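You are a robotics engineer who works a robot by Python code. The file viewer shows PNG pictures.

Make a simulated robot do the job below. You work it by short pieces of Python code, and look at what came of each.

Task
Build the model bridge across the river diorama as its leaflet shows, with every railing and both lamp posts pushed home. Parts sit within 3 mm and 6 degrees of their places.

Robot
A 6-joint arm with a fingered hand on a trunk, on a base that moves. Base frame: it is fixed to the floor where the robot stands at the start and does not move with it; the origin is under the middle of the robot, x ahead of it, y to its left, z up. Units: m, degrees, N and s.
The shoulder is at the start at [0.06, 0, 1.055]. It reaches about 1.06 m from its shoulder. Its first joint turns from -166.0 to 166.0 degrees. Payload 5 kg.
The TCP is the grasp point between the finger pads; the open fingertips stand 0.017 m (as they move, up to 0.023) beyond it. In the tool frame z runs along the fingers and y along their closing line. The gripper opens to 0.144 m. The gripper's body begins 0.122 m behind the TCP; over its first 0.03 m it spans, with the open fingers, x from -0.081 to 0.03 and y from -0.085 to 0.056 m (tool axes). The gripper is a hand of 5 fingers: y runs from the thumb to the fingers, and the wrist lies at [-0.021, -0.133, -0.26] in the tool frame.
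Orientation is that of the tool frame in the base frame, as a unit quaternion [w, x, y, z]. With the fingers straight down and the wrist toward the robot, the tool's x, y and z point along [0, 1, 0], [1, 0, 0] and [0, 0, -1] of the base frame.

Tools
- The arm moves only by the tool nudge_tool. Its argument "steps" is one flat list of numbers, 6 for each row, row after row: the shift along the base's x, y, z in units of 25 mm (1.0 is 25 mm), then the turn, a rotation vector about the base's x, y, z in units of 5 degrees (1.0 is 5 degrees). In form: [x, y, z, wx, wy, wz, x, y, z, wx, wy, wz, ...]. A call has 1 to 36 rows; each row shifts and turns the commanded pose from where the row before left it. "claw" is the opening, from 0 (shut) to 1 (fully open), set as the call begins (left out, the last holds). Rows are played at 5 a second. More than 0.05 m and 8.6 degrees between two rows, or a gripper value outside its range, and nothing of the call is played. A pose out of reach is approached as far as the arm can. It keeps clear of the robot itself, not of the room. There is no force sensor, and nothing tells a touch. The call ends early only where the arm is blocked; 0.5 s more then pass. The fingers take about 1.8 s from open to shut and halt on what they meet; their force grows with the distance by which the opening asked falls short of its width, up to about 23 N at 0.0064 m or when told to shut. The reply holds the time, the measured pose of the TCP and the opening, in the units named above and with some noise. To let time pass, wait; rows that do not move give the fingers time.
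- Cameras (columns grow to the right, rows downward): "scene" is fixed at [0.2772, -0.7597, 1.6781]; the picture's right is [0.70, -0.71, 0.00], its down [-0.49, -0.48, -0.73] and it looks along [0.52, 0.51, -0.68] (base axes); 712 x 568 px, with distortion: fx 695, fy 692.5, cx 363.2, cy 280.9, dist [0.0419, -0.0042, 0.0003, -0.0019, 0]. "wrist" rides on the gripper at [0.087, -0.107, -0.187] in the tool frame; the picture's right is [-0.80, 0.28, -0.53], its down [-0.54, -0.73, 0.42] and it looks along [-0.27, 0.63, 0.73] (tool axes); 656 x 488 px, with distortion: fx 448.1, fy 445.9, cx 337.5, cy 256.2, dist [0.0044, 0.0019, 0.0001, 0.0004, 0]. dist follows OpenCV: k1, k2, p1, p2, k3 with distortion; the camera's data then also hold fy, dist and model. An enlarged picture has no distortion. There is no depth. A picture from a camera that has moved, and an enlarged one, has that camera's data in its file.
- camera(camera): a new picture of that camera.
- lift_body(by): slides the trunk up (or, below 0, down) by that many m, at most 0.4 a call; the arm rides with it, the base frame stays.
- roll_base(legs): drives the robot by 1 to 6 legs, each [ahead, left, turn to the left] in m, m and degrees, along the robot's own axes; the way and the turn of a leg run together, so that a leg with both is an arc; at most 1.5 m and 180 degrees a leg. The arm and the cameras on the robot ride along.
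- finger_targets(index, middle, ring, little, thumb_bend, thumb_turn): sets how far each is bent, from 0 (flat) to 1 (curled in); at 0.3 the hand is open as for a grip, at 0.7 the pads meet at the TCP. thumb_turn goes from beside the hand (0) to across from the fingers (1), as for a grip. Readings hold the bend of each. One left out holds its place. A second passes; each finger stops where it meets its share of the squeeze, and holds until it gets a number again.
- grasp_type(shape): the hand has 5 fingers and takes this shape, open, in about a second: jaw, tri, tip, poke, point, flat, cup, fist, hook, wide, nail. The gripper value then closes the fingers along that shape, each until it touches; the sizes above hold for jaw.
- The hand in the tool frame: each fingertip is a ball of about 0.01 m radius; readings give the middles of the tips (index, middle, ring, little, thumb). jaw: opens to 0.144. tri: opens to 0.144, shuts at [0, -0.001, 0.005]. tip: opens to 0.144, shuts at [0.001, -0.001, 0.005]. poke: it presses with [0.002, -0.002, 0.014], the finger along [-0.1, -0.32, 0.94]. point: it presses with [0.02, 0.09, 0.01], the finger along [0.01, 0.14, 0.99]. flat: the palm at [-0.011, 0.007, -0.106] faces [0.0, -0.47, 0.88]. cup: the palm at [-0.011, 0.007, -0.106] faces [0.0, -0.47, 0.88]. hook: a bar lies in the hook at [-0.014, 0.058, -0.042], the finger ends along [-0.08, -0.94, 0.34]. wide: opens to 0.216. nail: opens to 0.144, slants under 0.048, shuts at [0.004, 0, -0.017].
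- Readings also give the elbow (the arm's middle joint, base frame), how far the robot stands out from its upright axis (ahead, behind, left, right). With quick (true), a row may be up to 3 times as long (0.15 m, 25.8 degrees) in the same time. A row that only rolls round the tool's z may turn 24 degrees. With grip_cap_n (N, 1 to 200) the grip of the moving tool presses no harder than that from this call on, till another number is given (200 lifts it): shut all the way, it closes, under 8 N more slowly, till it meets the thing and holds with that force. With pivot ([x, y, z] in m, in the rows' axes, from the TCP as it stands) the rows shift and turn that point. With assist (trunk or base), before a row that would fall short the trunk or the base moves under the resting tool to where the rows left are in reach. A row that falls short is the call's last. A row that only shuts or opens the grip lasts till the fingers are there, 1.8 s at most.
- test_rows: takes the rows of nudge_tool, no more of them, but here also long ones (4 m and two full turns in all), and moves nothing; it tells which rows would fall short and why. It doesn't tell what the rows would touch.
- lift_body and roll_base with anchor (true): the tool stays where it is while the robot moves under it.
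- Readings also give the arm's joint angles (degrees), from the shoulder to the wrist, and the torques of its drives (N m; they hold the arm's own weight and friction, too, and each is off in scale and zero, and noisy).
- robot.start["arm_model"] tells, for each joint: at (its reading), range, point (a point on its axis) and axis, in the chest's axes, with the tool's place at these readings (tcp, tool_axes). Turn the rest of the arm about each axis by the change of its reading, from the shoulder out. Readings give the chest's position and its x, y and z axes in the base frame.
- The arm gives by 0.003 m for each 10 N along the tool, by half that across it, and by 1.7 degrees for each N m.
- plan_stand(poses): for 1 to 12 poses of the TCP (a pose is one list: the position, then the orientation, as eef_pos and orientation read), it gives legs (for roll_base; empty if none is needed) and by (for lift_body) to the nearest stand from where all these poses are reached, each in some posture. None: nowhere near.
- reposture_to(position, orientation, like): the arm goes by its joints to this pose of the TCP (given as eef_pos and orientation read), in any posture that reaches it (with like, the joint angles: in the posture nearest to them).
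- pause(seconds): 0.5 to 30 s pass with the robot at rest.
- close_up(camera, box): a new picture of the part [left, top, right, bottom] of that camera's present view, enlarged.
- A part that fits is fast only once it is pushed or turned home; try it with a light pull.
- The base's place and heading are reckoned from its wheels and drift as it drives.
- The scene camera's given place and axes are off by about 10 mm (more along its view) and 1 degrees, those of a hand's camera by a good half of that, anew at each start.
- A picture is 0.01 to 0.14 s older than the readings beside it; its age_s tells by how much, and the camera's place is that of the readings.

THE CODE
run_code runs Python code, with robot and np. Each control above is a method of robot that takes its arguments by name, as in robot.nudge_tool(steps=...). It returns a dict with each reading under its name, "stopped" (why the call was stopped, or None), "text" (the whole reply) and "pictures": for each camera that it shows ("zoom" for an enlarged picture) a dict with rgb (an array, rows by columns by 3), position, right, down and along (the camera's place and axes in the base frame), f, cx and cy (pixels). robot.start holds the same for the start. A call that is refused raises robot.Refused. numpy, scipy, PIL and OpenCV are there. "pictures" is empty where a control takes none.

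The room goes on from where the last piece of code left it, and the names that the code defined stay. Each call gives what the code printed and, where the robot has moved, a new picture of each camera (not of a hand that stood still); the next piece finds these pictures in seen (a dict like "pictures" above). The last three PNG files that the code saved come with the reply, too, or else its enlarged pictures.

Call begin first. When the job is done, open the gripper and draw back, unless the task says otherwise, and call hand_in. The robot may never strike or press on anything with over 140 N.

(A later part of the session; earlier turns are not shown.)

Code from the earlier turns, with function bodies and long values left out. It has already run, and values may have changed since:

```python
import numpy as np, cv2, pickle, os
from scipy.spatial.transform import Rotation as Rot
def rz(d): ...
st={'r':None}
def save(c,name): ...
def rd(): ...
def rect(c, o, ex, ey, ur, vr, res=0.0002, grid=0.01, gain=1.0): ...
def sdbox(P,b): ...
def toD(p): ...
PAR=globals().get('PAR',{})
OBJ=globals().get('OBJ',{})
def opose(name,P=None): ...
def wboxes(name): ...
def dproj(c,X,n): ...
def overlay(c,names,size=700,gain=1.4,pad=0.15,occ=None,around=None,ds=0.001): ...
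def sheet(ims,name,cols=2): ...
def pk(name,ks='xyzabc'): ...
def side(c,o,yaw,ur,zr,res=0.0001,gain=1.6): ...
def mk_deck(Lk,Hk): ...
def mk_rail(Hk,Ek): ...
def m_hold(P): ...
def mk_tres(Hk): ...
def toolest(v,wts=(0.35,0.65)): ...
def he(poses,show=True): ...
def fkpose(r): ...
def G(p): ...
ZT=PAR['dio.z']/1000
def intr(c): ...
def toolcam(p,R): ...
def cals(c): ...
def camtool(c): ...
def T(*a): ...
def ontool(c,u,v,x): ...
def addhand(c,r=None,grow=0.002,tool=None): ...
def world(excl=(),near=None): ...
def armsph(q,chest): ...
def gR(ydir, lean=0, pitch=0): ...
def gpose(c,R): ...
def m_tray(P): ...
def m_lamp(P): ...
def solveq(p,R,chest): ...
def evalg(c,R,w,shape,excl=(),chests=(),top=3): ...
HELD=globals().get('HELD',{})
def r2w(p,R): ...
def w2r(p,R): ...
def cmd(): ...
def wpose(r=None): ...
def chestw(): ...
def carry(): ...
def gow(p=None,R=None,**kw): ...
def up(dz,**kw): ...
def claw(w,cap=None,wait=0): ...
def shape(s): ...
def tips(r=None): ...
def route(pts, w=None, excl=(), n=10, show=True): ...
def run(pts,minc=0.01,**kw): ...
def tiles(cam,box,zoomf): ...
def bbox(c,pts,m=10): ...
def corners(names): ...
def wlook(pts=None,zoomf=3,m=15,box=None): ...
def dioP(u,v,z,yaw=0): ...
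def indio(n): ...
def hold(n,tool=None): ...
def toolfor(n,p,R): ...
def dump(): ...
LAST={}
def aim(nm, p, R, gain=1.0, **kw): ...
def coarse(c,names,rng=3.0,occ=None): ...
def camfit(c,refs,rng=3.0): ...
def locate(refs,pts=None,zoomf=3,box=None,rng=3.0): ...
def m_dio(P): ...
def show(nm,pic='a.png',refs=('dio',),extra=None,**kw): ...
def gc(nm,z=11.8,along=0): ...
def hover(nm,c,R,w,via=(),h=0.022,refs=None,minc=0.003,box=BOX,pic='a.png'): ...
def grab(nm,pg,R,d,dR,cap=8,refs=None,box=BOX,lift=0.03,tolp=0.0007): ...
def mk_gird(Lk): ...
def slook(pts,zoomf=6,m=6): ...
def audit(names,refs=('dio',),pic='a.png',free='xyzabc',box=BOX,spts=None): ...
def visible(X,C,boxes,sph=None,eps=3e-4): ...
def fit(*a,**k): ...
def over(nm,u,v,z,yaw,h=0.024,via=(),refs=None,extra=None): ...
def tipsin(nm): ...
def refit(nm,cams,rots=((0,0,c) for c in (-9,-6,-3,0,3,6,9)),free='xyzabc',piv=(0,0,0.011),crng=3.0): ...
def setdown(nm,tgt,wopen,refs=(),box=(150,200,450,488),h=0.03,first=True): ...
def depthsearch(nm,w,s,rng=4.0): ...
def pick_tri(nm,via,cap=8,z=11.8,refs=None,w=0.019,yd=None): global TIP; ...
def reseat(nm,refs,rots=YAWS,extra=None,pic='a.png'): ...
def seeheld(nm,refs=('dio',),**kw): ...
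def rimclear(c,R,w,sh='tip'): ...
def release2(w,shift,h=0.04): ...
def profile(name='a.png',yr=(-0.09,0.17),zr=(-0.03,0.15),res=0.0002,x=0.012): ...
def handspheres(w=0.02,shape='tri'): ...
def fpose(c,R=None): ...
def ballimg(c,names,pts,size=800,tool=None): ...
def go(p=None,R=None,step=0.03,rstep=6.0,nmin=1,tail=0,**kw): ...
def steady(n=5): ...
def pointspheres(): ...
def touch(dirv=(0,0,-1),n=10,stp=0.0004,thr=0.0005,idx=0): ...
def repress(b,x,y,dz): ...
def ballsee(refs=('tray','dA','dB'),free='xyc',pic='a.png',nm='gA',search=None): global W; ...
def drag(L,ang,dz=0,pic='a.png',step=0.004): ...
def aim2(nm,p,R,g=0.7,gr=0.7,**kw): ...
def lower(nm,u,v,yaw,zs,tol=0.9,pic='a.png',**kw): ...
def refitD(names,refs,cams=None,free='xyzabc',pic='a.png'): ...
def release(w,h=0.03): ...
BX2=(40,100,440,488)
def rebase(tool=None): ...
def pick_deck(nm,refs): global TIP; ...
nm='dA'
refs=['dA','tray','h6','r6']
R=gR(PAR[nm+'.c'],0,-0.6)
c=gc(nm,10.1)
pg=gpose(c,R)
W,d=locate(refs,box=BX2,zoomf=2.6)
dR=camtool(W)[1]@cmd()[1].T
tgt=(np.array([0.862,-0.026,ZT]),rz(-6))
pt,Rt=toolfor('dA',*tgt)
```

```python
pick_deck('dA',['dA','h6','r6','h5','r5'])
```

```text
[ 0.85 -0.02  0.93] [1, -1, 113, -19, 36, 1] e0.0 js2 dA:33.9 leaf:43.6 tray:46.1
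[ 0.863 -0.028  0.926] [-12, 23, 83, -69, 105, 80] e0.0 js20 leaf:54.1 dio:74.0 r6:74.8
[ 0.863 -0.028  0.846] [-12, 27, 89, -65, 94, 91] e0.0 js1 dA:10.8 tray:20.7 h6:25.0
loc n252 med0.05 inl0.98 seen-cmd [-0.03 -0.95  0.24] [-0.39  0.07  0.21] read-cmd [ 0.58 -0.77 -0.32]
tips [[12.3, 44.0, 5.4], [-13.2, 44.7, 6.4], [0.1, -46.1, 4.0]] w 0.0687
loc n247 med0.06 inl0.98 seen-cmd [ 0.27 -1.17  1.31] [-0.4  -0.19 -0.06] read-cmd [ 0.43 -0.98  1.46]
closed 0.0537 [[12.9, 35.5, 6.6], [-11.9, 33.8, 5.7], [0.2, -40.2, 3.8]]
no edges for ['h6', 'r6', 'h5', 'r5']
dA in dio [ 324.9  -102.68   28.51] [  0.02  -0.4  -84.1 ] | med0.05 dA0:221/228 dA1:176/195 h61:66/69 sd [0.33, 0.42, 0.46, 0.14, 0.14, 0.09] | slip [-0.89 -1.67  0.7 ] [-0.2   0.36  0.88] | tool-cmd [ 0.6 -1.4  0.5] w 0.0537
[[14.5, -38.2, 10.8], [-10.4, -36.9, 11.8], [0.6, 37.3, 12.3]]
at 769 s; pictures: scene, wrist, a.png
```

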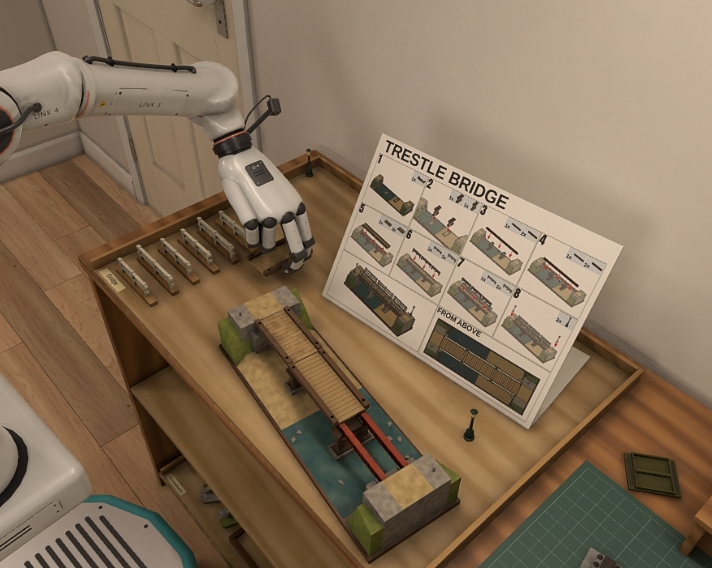

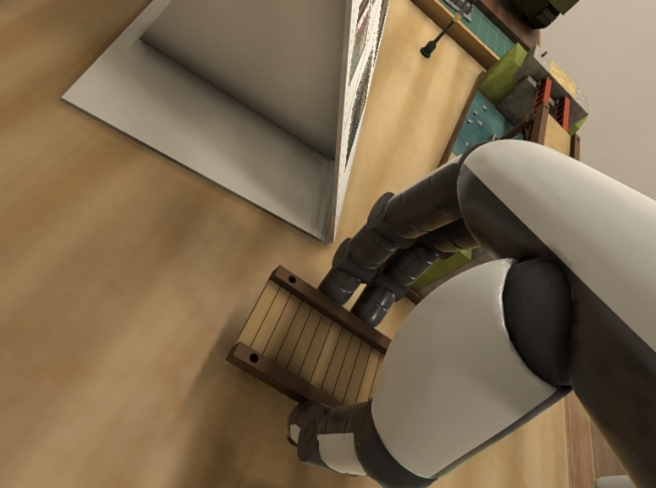

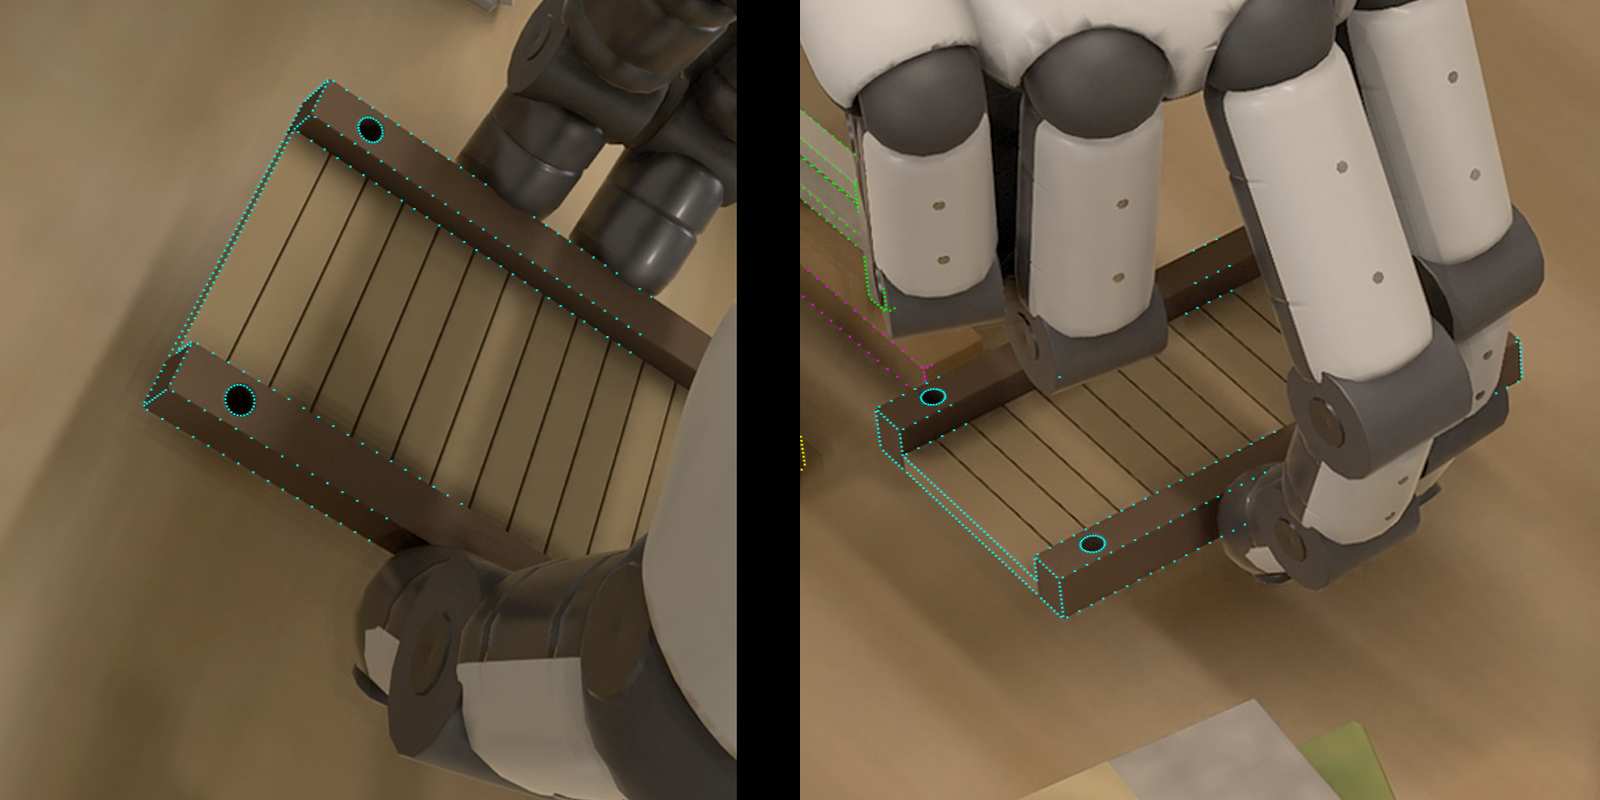

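```python
REF=['dio','t1','t2','gE','gF','gB','gD','gC','gA','dC','dB']
ex_=np.array([dioP(u,v,z)[0] for u in(-200,-30) for v in(-35,35) for z in(60,80)])
run([(np.array([0.84,-0.02,0.95]),cmd()[1]),(np.array([0.76,-0.10,0.99]),gR(-40,0,-1.2))],0.005,step=0.02,rstep=5)
over('dA',-114.5,0,69.9,0,h=0.02,refs=REF,extra=ex_);print(tipsin('dA'))
```

```text
[ 0.84 -0.02  0.95] [-13, 19, 86, -70, 108, 79] e0.0 js1 r6:39.3 tray:39.7 part-r5:41.7
[ 0.76 -0.1   0.99] [4, -15, 119, -44, 55, 36] e0.0 js9 part-dio:70.8 dio:70.9 part-dC:79.8
[ 0.74 -0.1   0.99] [4, -18, 122, -44, 56, 35] e0.0 js1 part-dC:83.2 dC:84.9 dio:85.8
[ 0.671 -0.432  0.967] [59, 7, 99, 19, 61, -82] e0.0 js15 dB:60.0 part-dB:60.4 part-dio:66.2
[ 0.671 -0.432  0.917] [59, 9, 104, 25, 54, -85] e0.0 js1 part-dB:10.5 part-dio:16.2 gF:18.7
dA in dio [-116.     -0.16   88.61] [-0.12 -0.24  0.38] | med0.06 dA0:224/226 dA1:179/185 dio0:108/135 dio1:295/329 sd [0.09, 0.09, 0.13, 0.14, 0.18, 0.08] | slip [-0.2   0.02 -0.01] [-0.09  0.07 -0.2 ] | tool-cmd [-0.2 -1.3 -1.3] w 0.053
[[14.6, -37.4, 11.4], [-11.7, -36.4, 11.8], [0.5, 38.9, 12.1]]
at 781 s; pictures: scene, wrist, a.png
```

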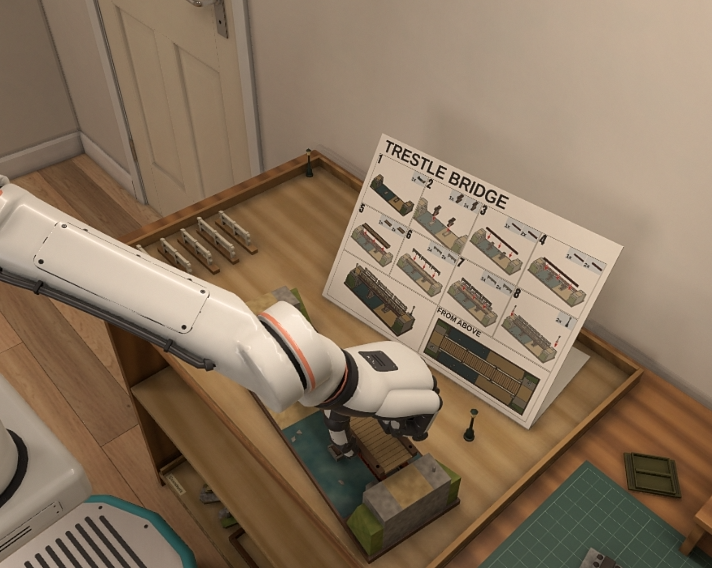

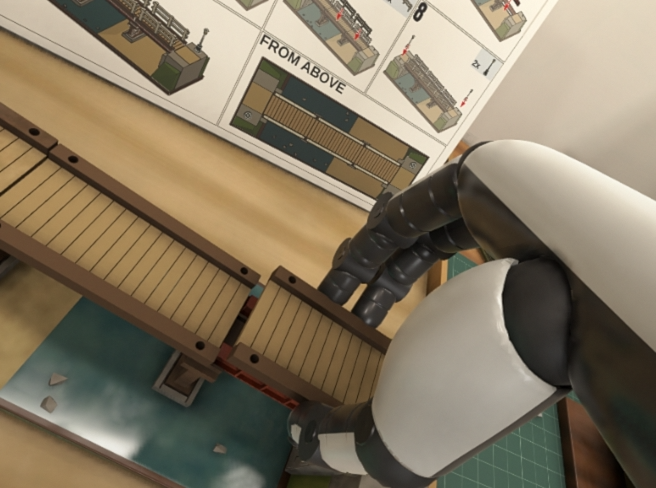

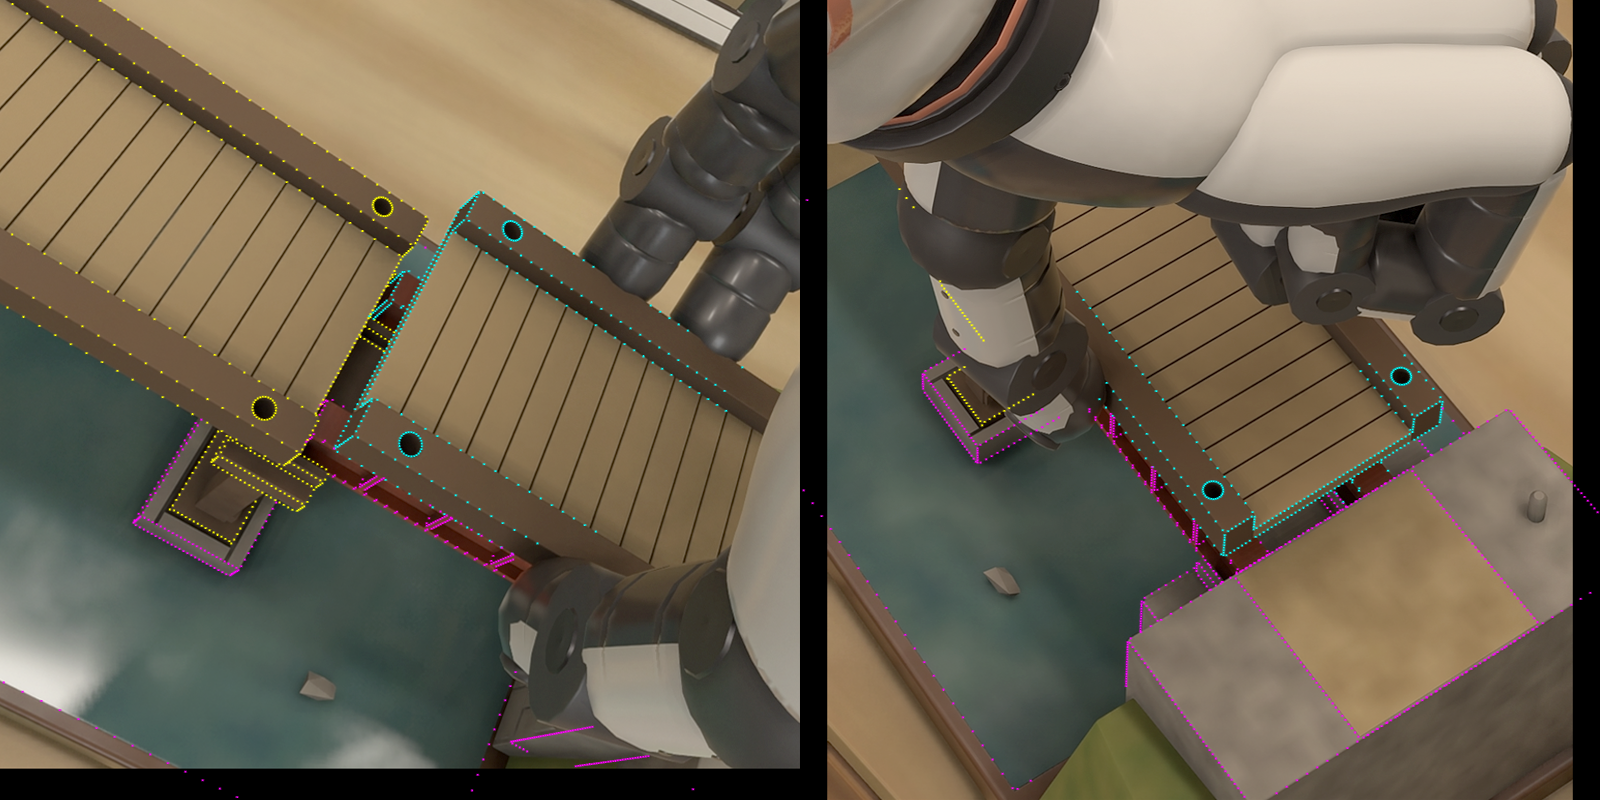

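```python
print(indio('gF'),indio('gC'))
ok=lower('dA',-114.3,0.1,0,[82,78.5,76.5],refs=REF,extra=ex_,pic=None);print(ok)
if ok: ok=lower('dA',-113.4,0.1,0,[75.0,74.6],refs=REF,extra=ex_);print(ok)
else: show('dA',refs=REF,extra=ex_)
```

```text
(array([-113.46,   16.95,   62.39]), array([-0.23,  0.04, -0.07])) (array([-114.58,  -17.4 ,   62.3 ]), array([-0.36,  0.17, -0.22]))
dA in dio [-113.59    0.24   81.81] [-0.   -0.26 -0.1 ] | med0.05 dA0:224/227 dA1:180/186 dio0:105/129 dio1:292/329 sd [0.09, 0.09, 0.13, 0.14, 0.18, 0.08] | slip [ 0.05 -0.11 -0.18] [ 0.04  0.01 -0.02] | tool-cmd [-0.1 -0.8 -1.7] w 0.053
dA in dio [-114.08    0.49   78.89] [-0.24  0.46 -0.15] | med0.05 dA0:222/224 dA1:177/188 dio0:104/128 dio1:284/321 sd [0.09, 0.09, 0.13, 0.14, 0.18, 0.08] | slip [-0.05  0.21  0.33] [-0.08  0.04 -0.02] | tool-cmd [-0.6 -0.4 -0.9] w 0.053
dA in dio [-113.66   -0.24   76.19] [0.19 0.14 0.37] | med0.05 dA0:214/225 dA1:181/188 dio0:106/121 dio1:284/318 sd [0.09, 0.1, 0.13, 0.14, 0.19, 0.09] | slip [ 0.   -0.03 -0.03] [0.01 0.   0.  ] | tool-cmd [ 0.   0.1 -1.3] w 0.053
True
dA in dio [-113.37   -0.     75.35] [ 0.01 -0.36 -0.11] | med0.05 dA0:217/219 dA1:177/183 dio0:99/118 dio1:276/310 sd [0.09, 0.1, 0.13, 0.14, 0.19, 0.09] | slip [ 0.04 -0.12 -0.2 ] [ 0.07 -0.02  0.01] | tool-cmd [ 0.1 -0.  -1.1] w 0.053
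dA in dio [-113.41    0.27   74.38] [-0.04 -0.34 -0.12] | med0.05 dA0:216/218 dA1:182/187 dio0:101/115 dio1:273/308 sd [0.09, 0.1, 0.13, 0.14, 0.19, 0.09] | slip [-0.03  0.11  0.17] [-0.05  0.03 -0.02] | tool-cmd [-0.2 -0.  -1.2] w 0.053
True
at 786 s; pictures: scene, wrist, a.png
```

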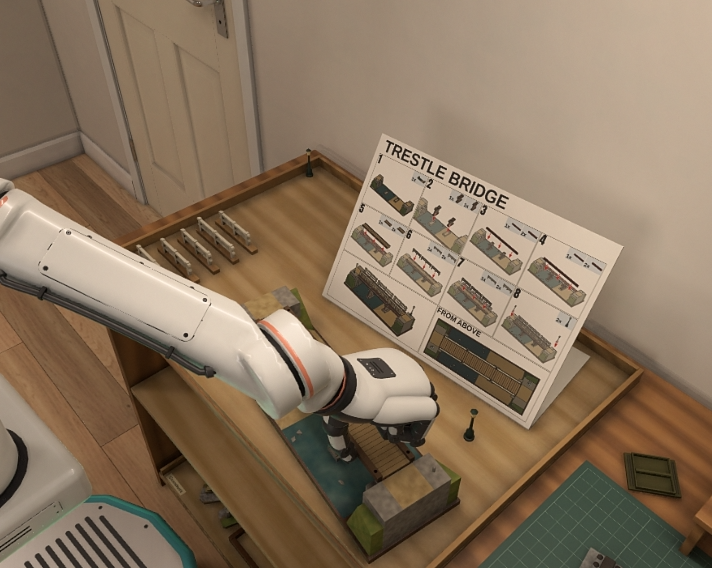

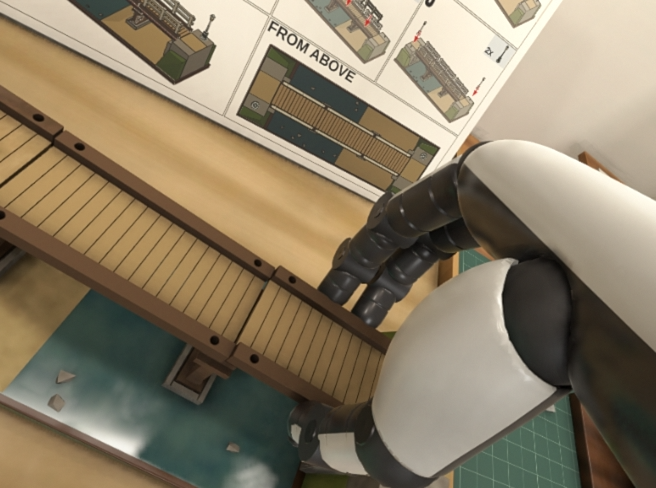

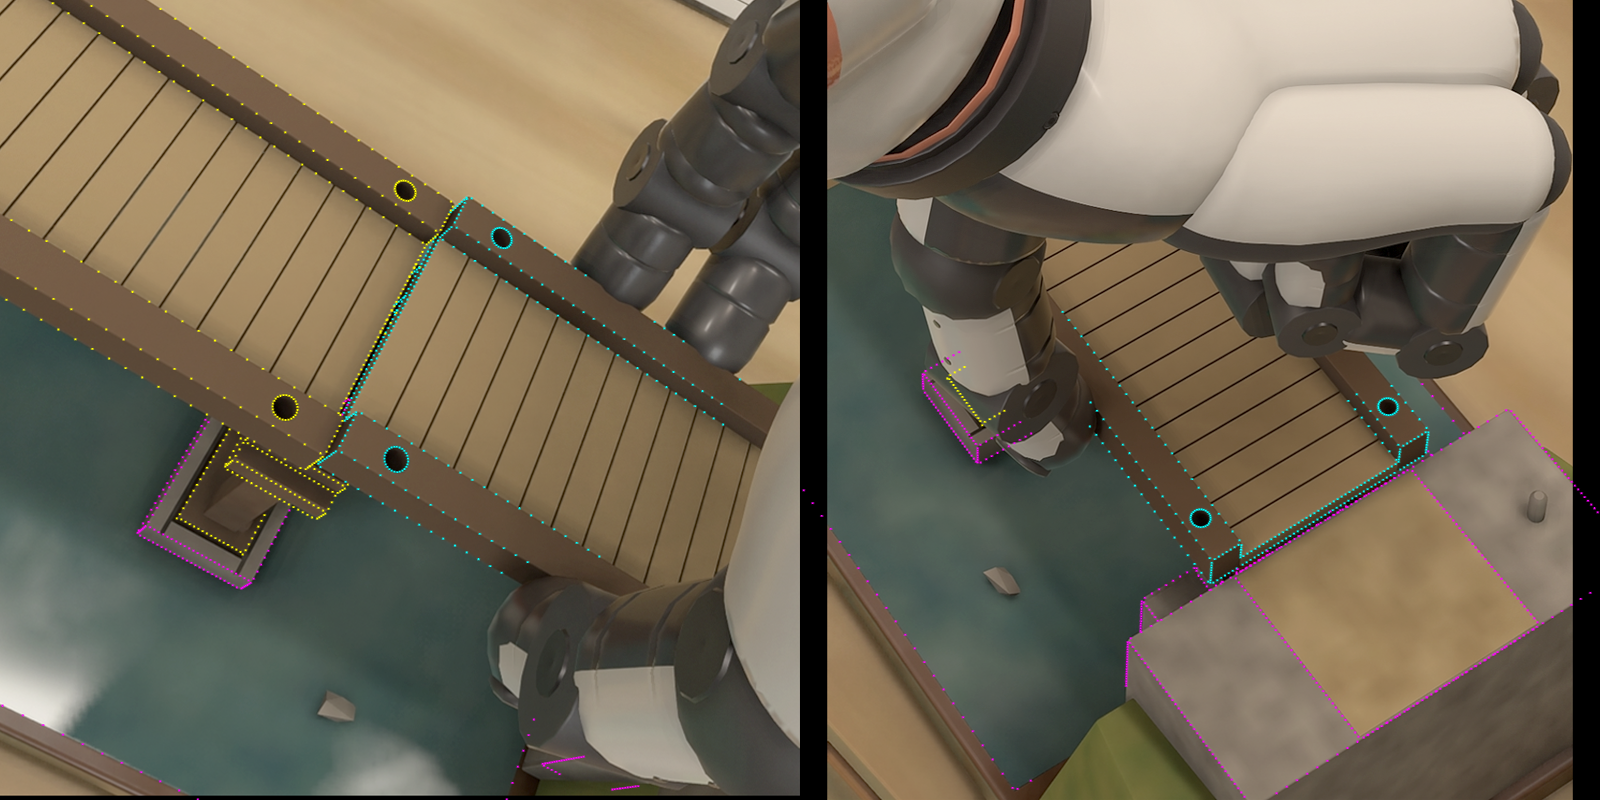

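```python
ok=lower('dA',-113.4,0.0,0,[72.3,70.0],refs=REF,extra=ex_);print(ok)
if ok:
    claw(0,cap=2,wait=3);release(0.068,0.05)
    audit(['dA','dB'],refs=['dio','t1','t2','dC'],box=(0,100,400,488))
    dump()
```

```text
dA in dio [-113.85    0.56   72.54] [-0.11  0.2  -0.09] | med0.04 dA0:214/220 dA1:184/187 dio0:101/119 dio1:261/304 sd [0.09, 0.1, 0.13, 0.14, 0.19, 0.09] | slip [ 0.06 -0.09 -0.15] [ 0.04  0.07 -0.  ] | tool-cmd [-0.7 -0.3 -1.1] w 0.053
dA in dio [-113.66   -0.48   69.99] [-0.1   0.1  -0.11] | med0.05 dA0:212/214 dA1:147/154 dio0:98/118 dio1:267/304 sd [0.1, 0.11, 0.14, 0.15, 0.2, 0.1] | slip [-0.02 -0.04 -0.15] [0.02 0.1  0.02] | tool-cmd [-0.  -0.5 -1.2] w 0.053
True
open 0.0672 [[11.6, 44.0, 6.5], [-13.4, 43.9, 6.1], [0.1, -44.9, 5.3]]
  dA [-113.58    0.15   70.01] [-0.1  -0.   -0.22] 0:262/277 1:296/309
  dB [-0.66  0.28 70.2 ] [ 0.02 -0.1   0.11] 0:324/330 1:71/80
at 794 s; pictures: scene, wrist, a.png
```

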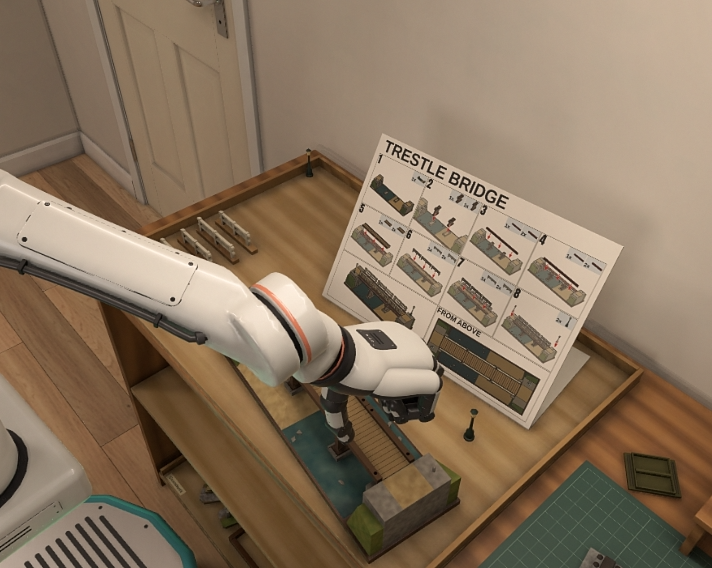

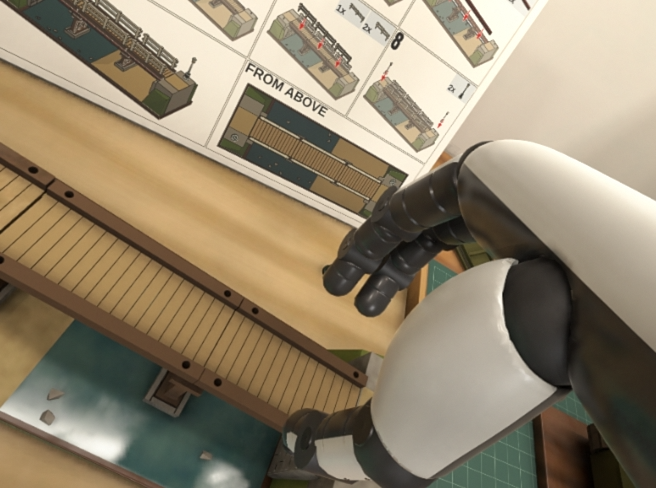

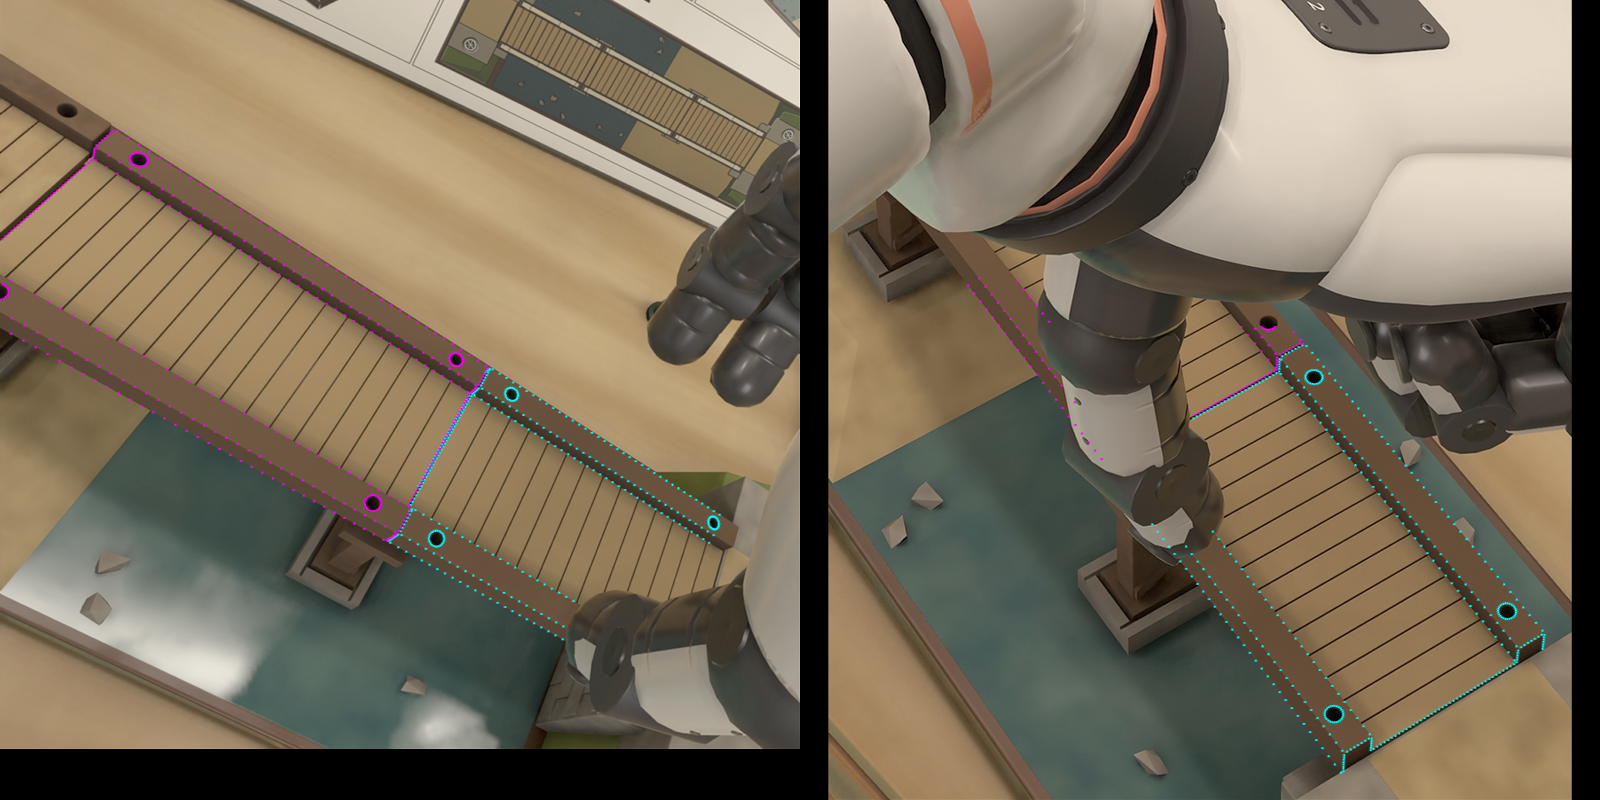

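```python
CH=[tuple(st['r']['chest position'])];print(CH)
TIP=np.array([0.0,-0.0008,0.0048])
for k in range(1,7):
    nm='r%d'%k;R=gR(PAR[nm+'.c']-90,0,-3);c=gc(nm,18.7)
    print(nm,evalg(c,R,0.016,'tri',[nm],CH,4))
for u in(113,0,-113):
    for v in(25.4,-25.4):
        c=dioP(u,v,85.5+18.7)[0];R=gR(-12.4,0,-3);print(u,v,evalg(c,R,0.016,'tri',[],CH,3))
```

```text
[(0.2253, -0.002, 0.9555)]
r1 r2:0.5 h1:11.4 h2:15.0 tray:17.1 | [-27, -23, 147, -53, 34, 58] e7 arm394
r2 r3:0.5 r1:1.4 h2:11.4 h3:15.1 | [-23, -17, 143, -53, 28, 58] e0 arm363
r3 r4:0.5 r2:1.4 h3:11.4 h4:15.1 | [-20, -11, 138, -52, 25, 56] e0 arm332
r4 r5:0.6 r3:1.4 h4:11.4 h5:15.1 | [-17, -4, 131, -49, 23, 52] e0 arm301
r5 r6:0.5 r4:1.4 h5:11.3 h6:15.0 | [-15, 2, 125, -45, 22, 48] e0 arm271
r6 r5:1.4 h6:11.3 h5:15.3 tray:17.1 | [-13, 8, 118, -41, 22, 42] e0 arm242
113 25.4 dC:12.6 gB:19.5 gA:24.6 | [37, -17, 131, 21, 37, -55] e0 arm338
113 -25.4 dC:12.5 gA:18.4 gB:24.5 | [33, -9, 124, 19, 34, -50] e0 arm295
0 25.4 dB:12.3 gE:19.6 gD:24.5 | [52, -7, 122, 29, 46, -78] e0 arm362
0 -25.4 dB:12.3 gD:18.3 gE:24.8 | [48, -1, 116, 27, 43, -72] e0 arm320
-113 25.4 dA:12.6 gF:19.4 gC:24.6 | [63, 6, 109, 29, 54, -90] e0 arm387
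-113 -25.4 dA:12.5 gC:18.4 gF:24.5 | [58, 11, 102, 27, 52, -84] e0 arm345
at 794 s; pictures: none, as the robot has not moved
```

```python
def rrefs(k): return ['r%d'%k,'h%d'%k]+['h%d'%j for j in(k+1,k+2,k-1) if 1<=j<=6]+['r%d'%j for j in(k-1,) if j>=1]+['tray']
nm='r6';R=gR(PAR[nm+'.c']-90,0,-3);c=gc(nm,18.7);refs=rrefs(6)
run([(np.array([0.68,-0.42,0.99]),gR(-12,0,-1)),(np.array([0.82,0.05,0.97]),R)],0.01)
claw(0.012,cap=10,wait=4);rd();print(tips(),st['r']['grip_width'])
pg,d,dR=hover(nm,c,R,0.012,via=[(gpose(c,R)+[0,0,0.07],R)],h=0.026,refs=refs)
i_=fit(refs,[W],pk(nm,'xyzabc'),[0],rngs=(0.6,0.4)) if False else None
```

```text
[ 0.68 -0.42  0.99] [58, 6, 97, 17, 63, -78] e0.0 js1 dA:42.6 gF:54.0 dB:55.7
[0.82 0.05 0.97] [-7, -9, 116, -23, 39, 9] e0.0 js12 dC:68.1 dio:72.3 dB:72.5
[[13.1, 16.0, 6.3], [-13.1, 15.7, 6.2], [0.8, -17.1, 4.1]] 0.0116
[0.865 0.106 0.913] [-13, 3, 113, -32, 33, 26] e0.0 js2 r6:50.0 r5:53.2 r4:77.8
[0.865 0.106 0.869] [-13, 5, 116, -36, 26, 35] e0.0 js1 r6:9.3 r5:17.6 h6:35.4
loc n673 med0.05 inl0.91 seen-cmd [-2.13 -1.59 -2.5 ] [ 0.2  -0.26 -0.02] read-cmd [-2.99 -2.35 -2.44]
tips [[13.1, 16.0, 6.3], [-13.1, 15.7, 6.2], [0.8, -17.1, 4.1]] w 0.0116
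at 805 s; pictures: scene, wrist, a.png
```

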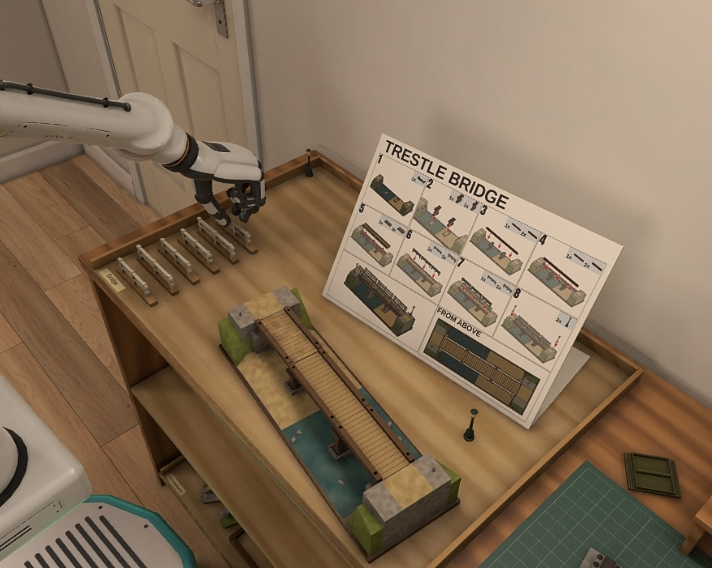

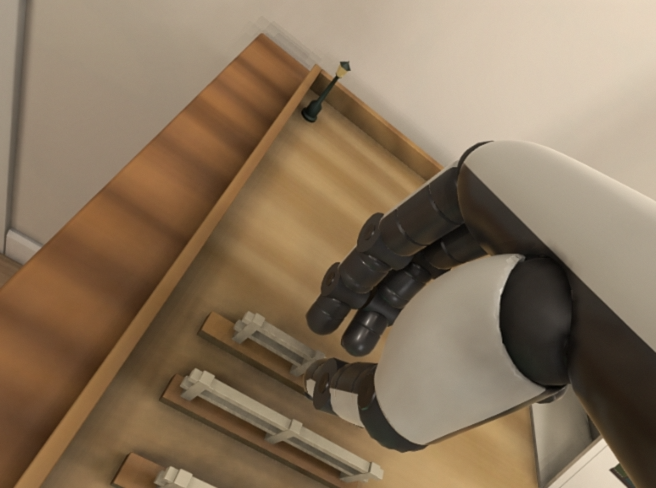

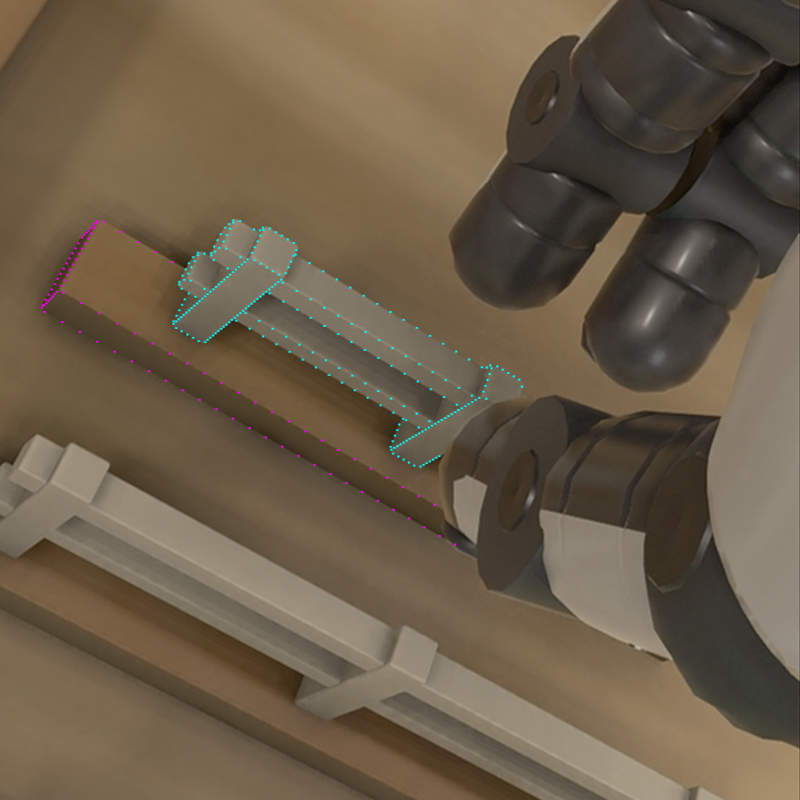

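```python
gow(pg-d+[0,0,0.022],dR.T@R,step=0.004)
grab(nm,pg,R,d,dR,cap=10,refs=refs,lift=0)
up(0.012,step=0.002)
seeheld(nm,refs=refs[1:]);print(tipsin(nm));rebase()
```

```text
loc n629 med0.04 inl0.91 seen-cmd [-2.27 -1.09 -2.88] [ 0.02 -0.06 -0.04] read-cmd [-2.11 -1.08 -2.42]
closed 0.0008 [[12.5, 9.0, 6.2], [-12.2, 10.3, 5.1], [0.0, -11.8, 4.2]]
r6 in dio [452.43 -76.54  21.43] [-0.09  1.06  9.42] | med0.05 r60:144/155 r61:167/229 h60:89/90 h61:128/133 sd [0.11, 0.15, 0.15, 0.25, 0.24, 0.16] | slip [-0.55  0.19 -0.06] [-0.28 -0.76 -1.78] | tool-cmd [-2.1 -1.7 -2.5] w 0.0008
[[12.5, -10.1, 17.9], [-12.3, -10.6, 18.7], [0.6, 11.1, 18.7]]
at 812 s; pictures: scene, wrist, a.png
```

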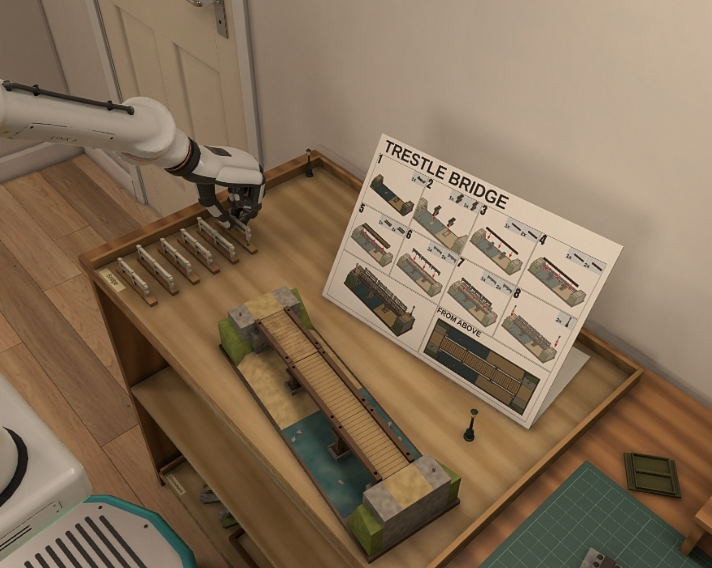

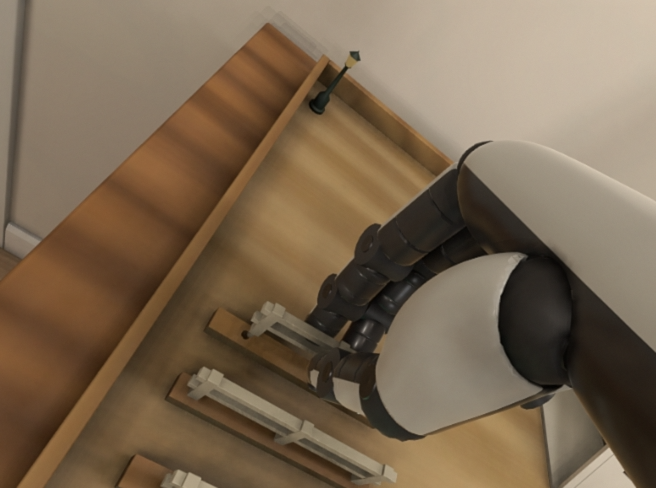

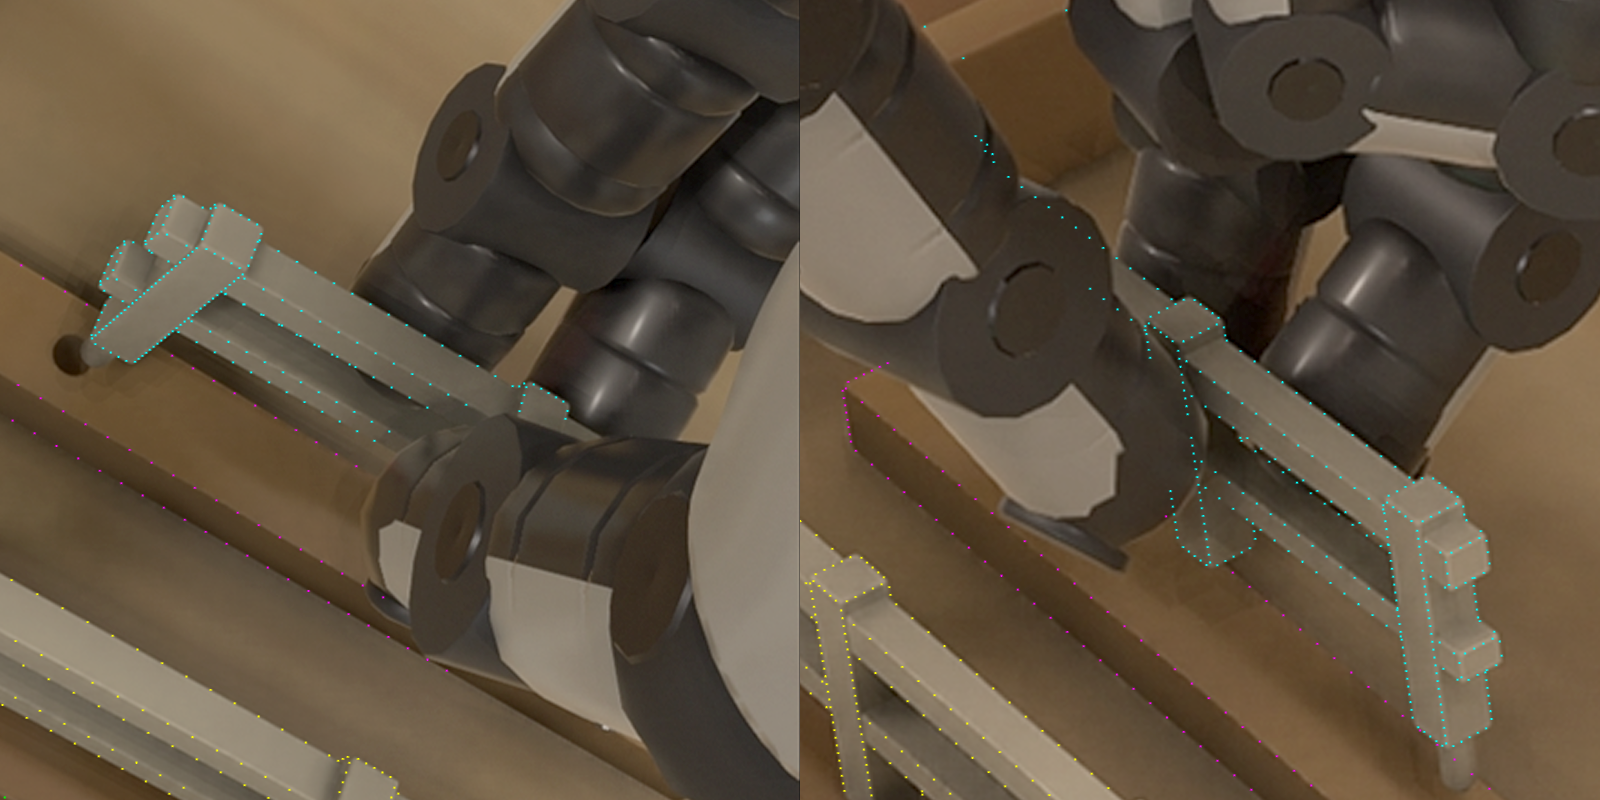

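```python
w_,s_=LAST['cams'];p,R_=LAST['part']
ims=[]
for c_,x in((s_,-0.04107),(w_,0.04107)):
    o=p+R_@[x,0,0];v=c_['position']-o;e=np.cross(R_[:,2],v);e/=np.linalg.norm(e)
    print(np.degrees(np.arcsin(v@R_[:,2]/np.linalg.norm(v))))
    ims.append(rect(c_,o,e,R_[:,2],(-0.008,0.008),(-0.014,0.006),0.000025,0.002,2.0))
sheet(ims,'a.png')
```

```text
38.6557287882375
58.941163342335074
at 812 s; pictures: a.png
```

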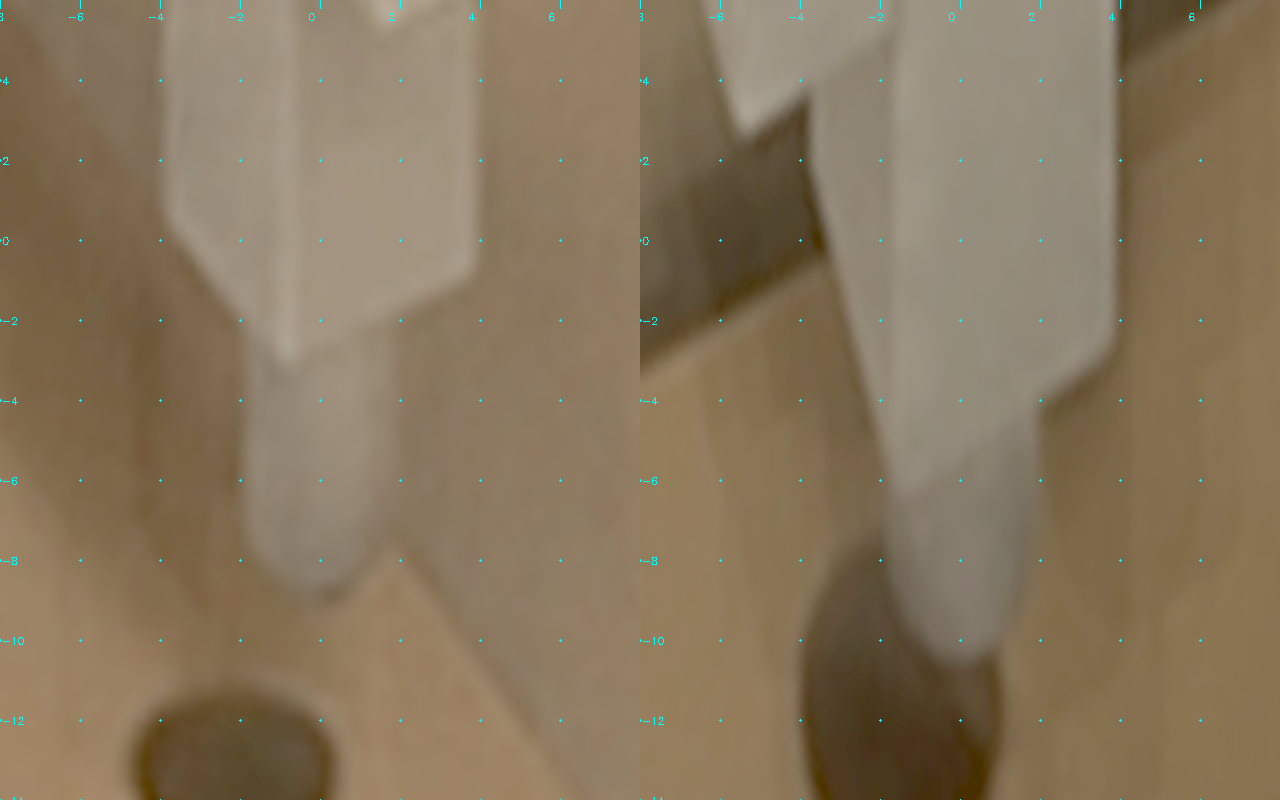

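```python
def railP(dk,sd,h):
    p,R=opose(dk);Rl=rz(PAR[dk+'.c']);return p+R@np.array([0,sd*0.0254,0.01548])+[0,0,h/1000],Rl
def seerail(nm,dk,sd,refs,pic='a.png',cams=None,quiet=False):
    refs=[r for r in refs if r!=nm];ex=corners([dk])
    import io,contextlib
    with contextlib.redirect_stdout(io.StringIO()) as f: cams=seeheld(nm,refs=refs,extra=ex,pic=None,cams=cams,box=(40,120,400,480))
    t=f.getvalue().strip().split('\n')[-1]
    d=coarse(cams[0],[dk],1.5)
    i_=fit([nm]+refs,cams,pk(nm)+pk(dk),[0,1],rngs=(0.9,0.5,0.3),verbose=False,prior={k:(0.7 if k[-1] in 'xyz' else 1.5) for k in pk(dk)})
    if nm in HELD: hold(nm,camtool(cams[0]))
    LAST.update(cams=cams,tool=camtool(cams[0]),part=opose(nm),info=i_)
    p,R=opose(nm);pd,Rd=opose(dk);hx=(PAR['K_hl'] if OBJ[nm]=='rl' else PAR['K_hs'])/1000;E=[]
    for s in(1,-1):
        q=Rd.T@(p+R@[s*hx,0,-0.0067]-pd)-[s*hx,sd*0.0254,0.01548];h=(Rd.T@(p+R@[s*hx,0,0]-pd))[2]-0.01548;E.append([q[0]*1000,q[1]*1000,h*1000])
    E=np.array(E);LAST['E']=E
    print('pins(du,dv,h)',E.round(2).tolist(),'rail ang',indio(nm)[1],'| deck',*indio(dk),'|',' '.join('%s%d:%d/%d'%(k[1],k[0],*v) for k,v in i_['cams'].items() if k[1] in(nm,dk)),'|',t[t.find('slip'):])
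    if pic: sheet([overlay(c,[nm,dk],800,pad=0.1,around=np.vstack([corners([nm]),ex])) for c in cams],pic)
    return E
def aimrail(nm,dk,sd,h,g=0.7,gr=0.7,step=0.002):
    # turns about the pin tips' middle
    p,R=railP(dk,sd,h);pp,RR=LAST['part'];piv=pp+RR@[0,0,-0.0067];tg=p+R@[0,0,-0.0067]
    dR=Rot.from_rotvec(gr*Rot.from_matrix(R@RR.T).as_rotvec()).as_matrix();tp=LAST['tool'];pc,Rc=cmd()
    dv=tg-piv;big=np.linalg.norm(dv[:2])>0.0012;dv=dv*([1,1,1] if big else [g,g,1])
    return gow(pc+dv+(dR@(tp[0]-piv)-(tp[0]-piv)),dR@Rc,step=step)
def overrail(nm,dk,sd,refs,h=22):
    pt,Rt=toolfor(nm,*railP(dk,sd,h));p0,R0_=cmd()
    run([(p0+[0,0,0.04],R0_),(np.array([p0[0],p0[1]-0.05,0.99]),R0_),(np.array([pt[0],pt[1],0.99]),Rt),(pt,Rt)],0.003,step=0.02)
    return seerail(nm,dk,sd,refs)
REF=['dio','t1','t2','dC','dB','dA']
E=overrail('r6','dC',1,REF)
```

```text
[0.865 0.106 0.895] [-13, 4, 114, -34, 30, 29] e0.0 js2 part-h6:16.0 r5:17.0 part-tray:24.6
[0.865 0.056 0.99 ] [-6, -2, 106, -23, 43, 7] e0.0 js3 r5:48.9 part-r5:49.1 part-h6:61.5
[ 0.693 -0.204  0.99 ] [36, -20, 123, 10, 49, -48] e0.0 js7 part-dC:70.5 part-dB:71.2 part-dio:76.9
[ 0.693 -0.204  0.941] [36, -18, 129, 16, 41, -51] e0.0 js1 part-dC:21.8 part-dB:23.6 part-dio:29.5
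pins(du,dv,h) [[-0.06, -1.54, 22.87], [-0.05, -2.19, 22.34]] rail ang [-1.5  -0.32  0.83] | deck [113.3   -0.43  69.99] [0.24 0.06 0.38] | r60:127/146 r61:210/267 dC0:209/234 dC1:232/252 | slip [0.05 0.75 0.49] [-1.13  0.19 -0.29] | tool-cmd [ 0.9 -0.4  1. ] w 0.0
at 820 s; pictures: scene, wrist, a.png
```

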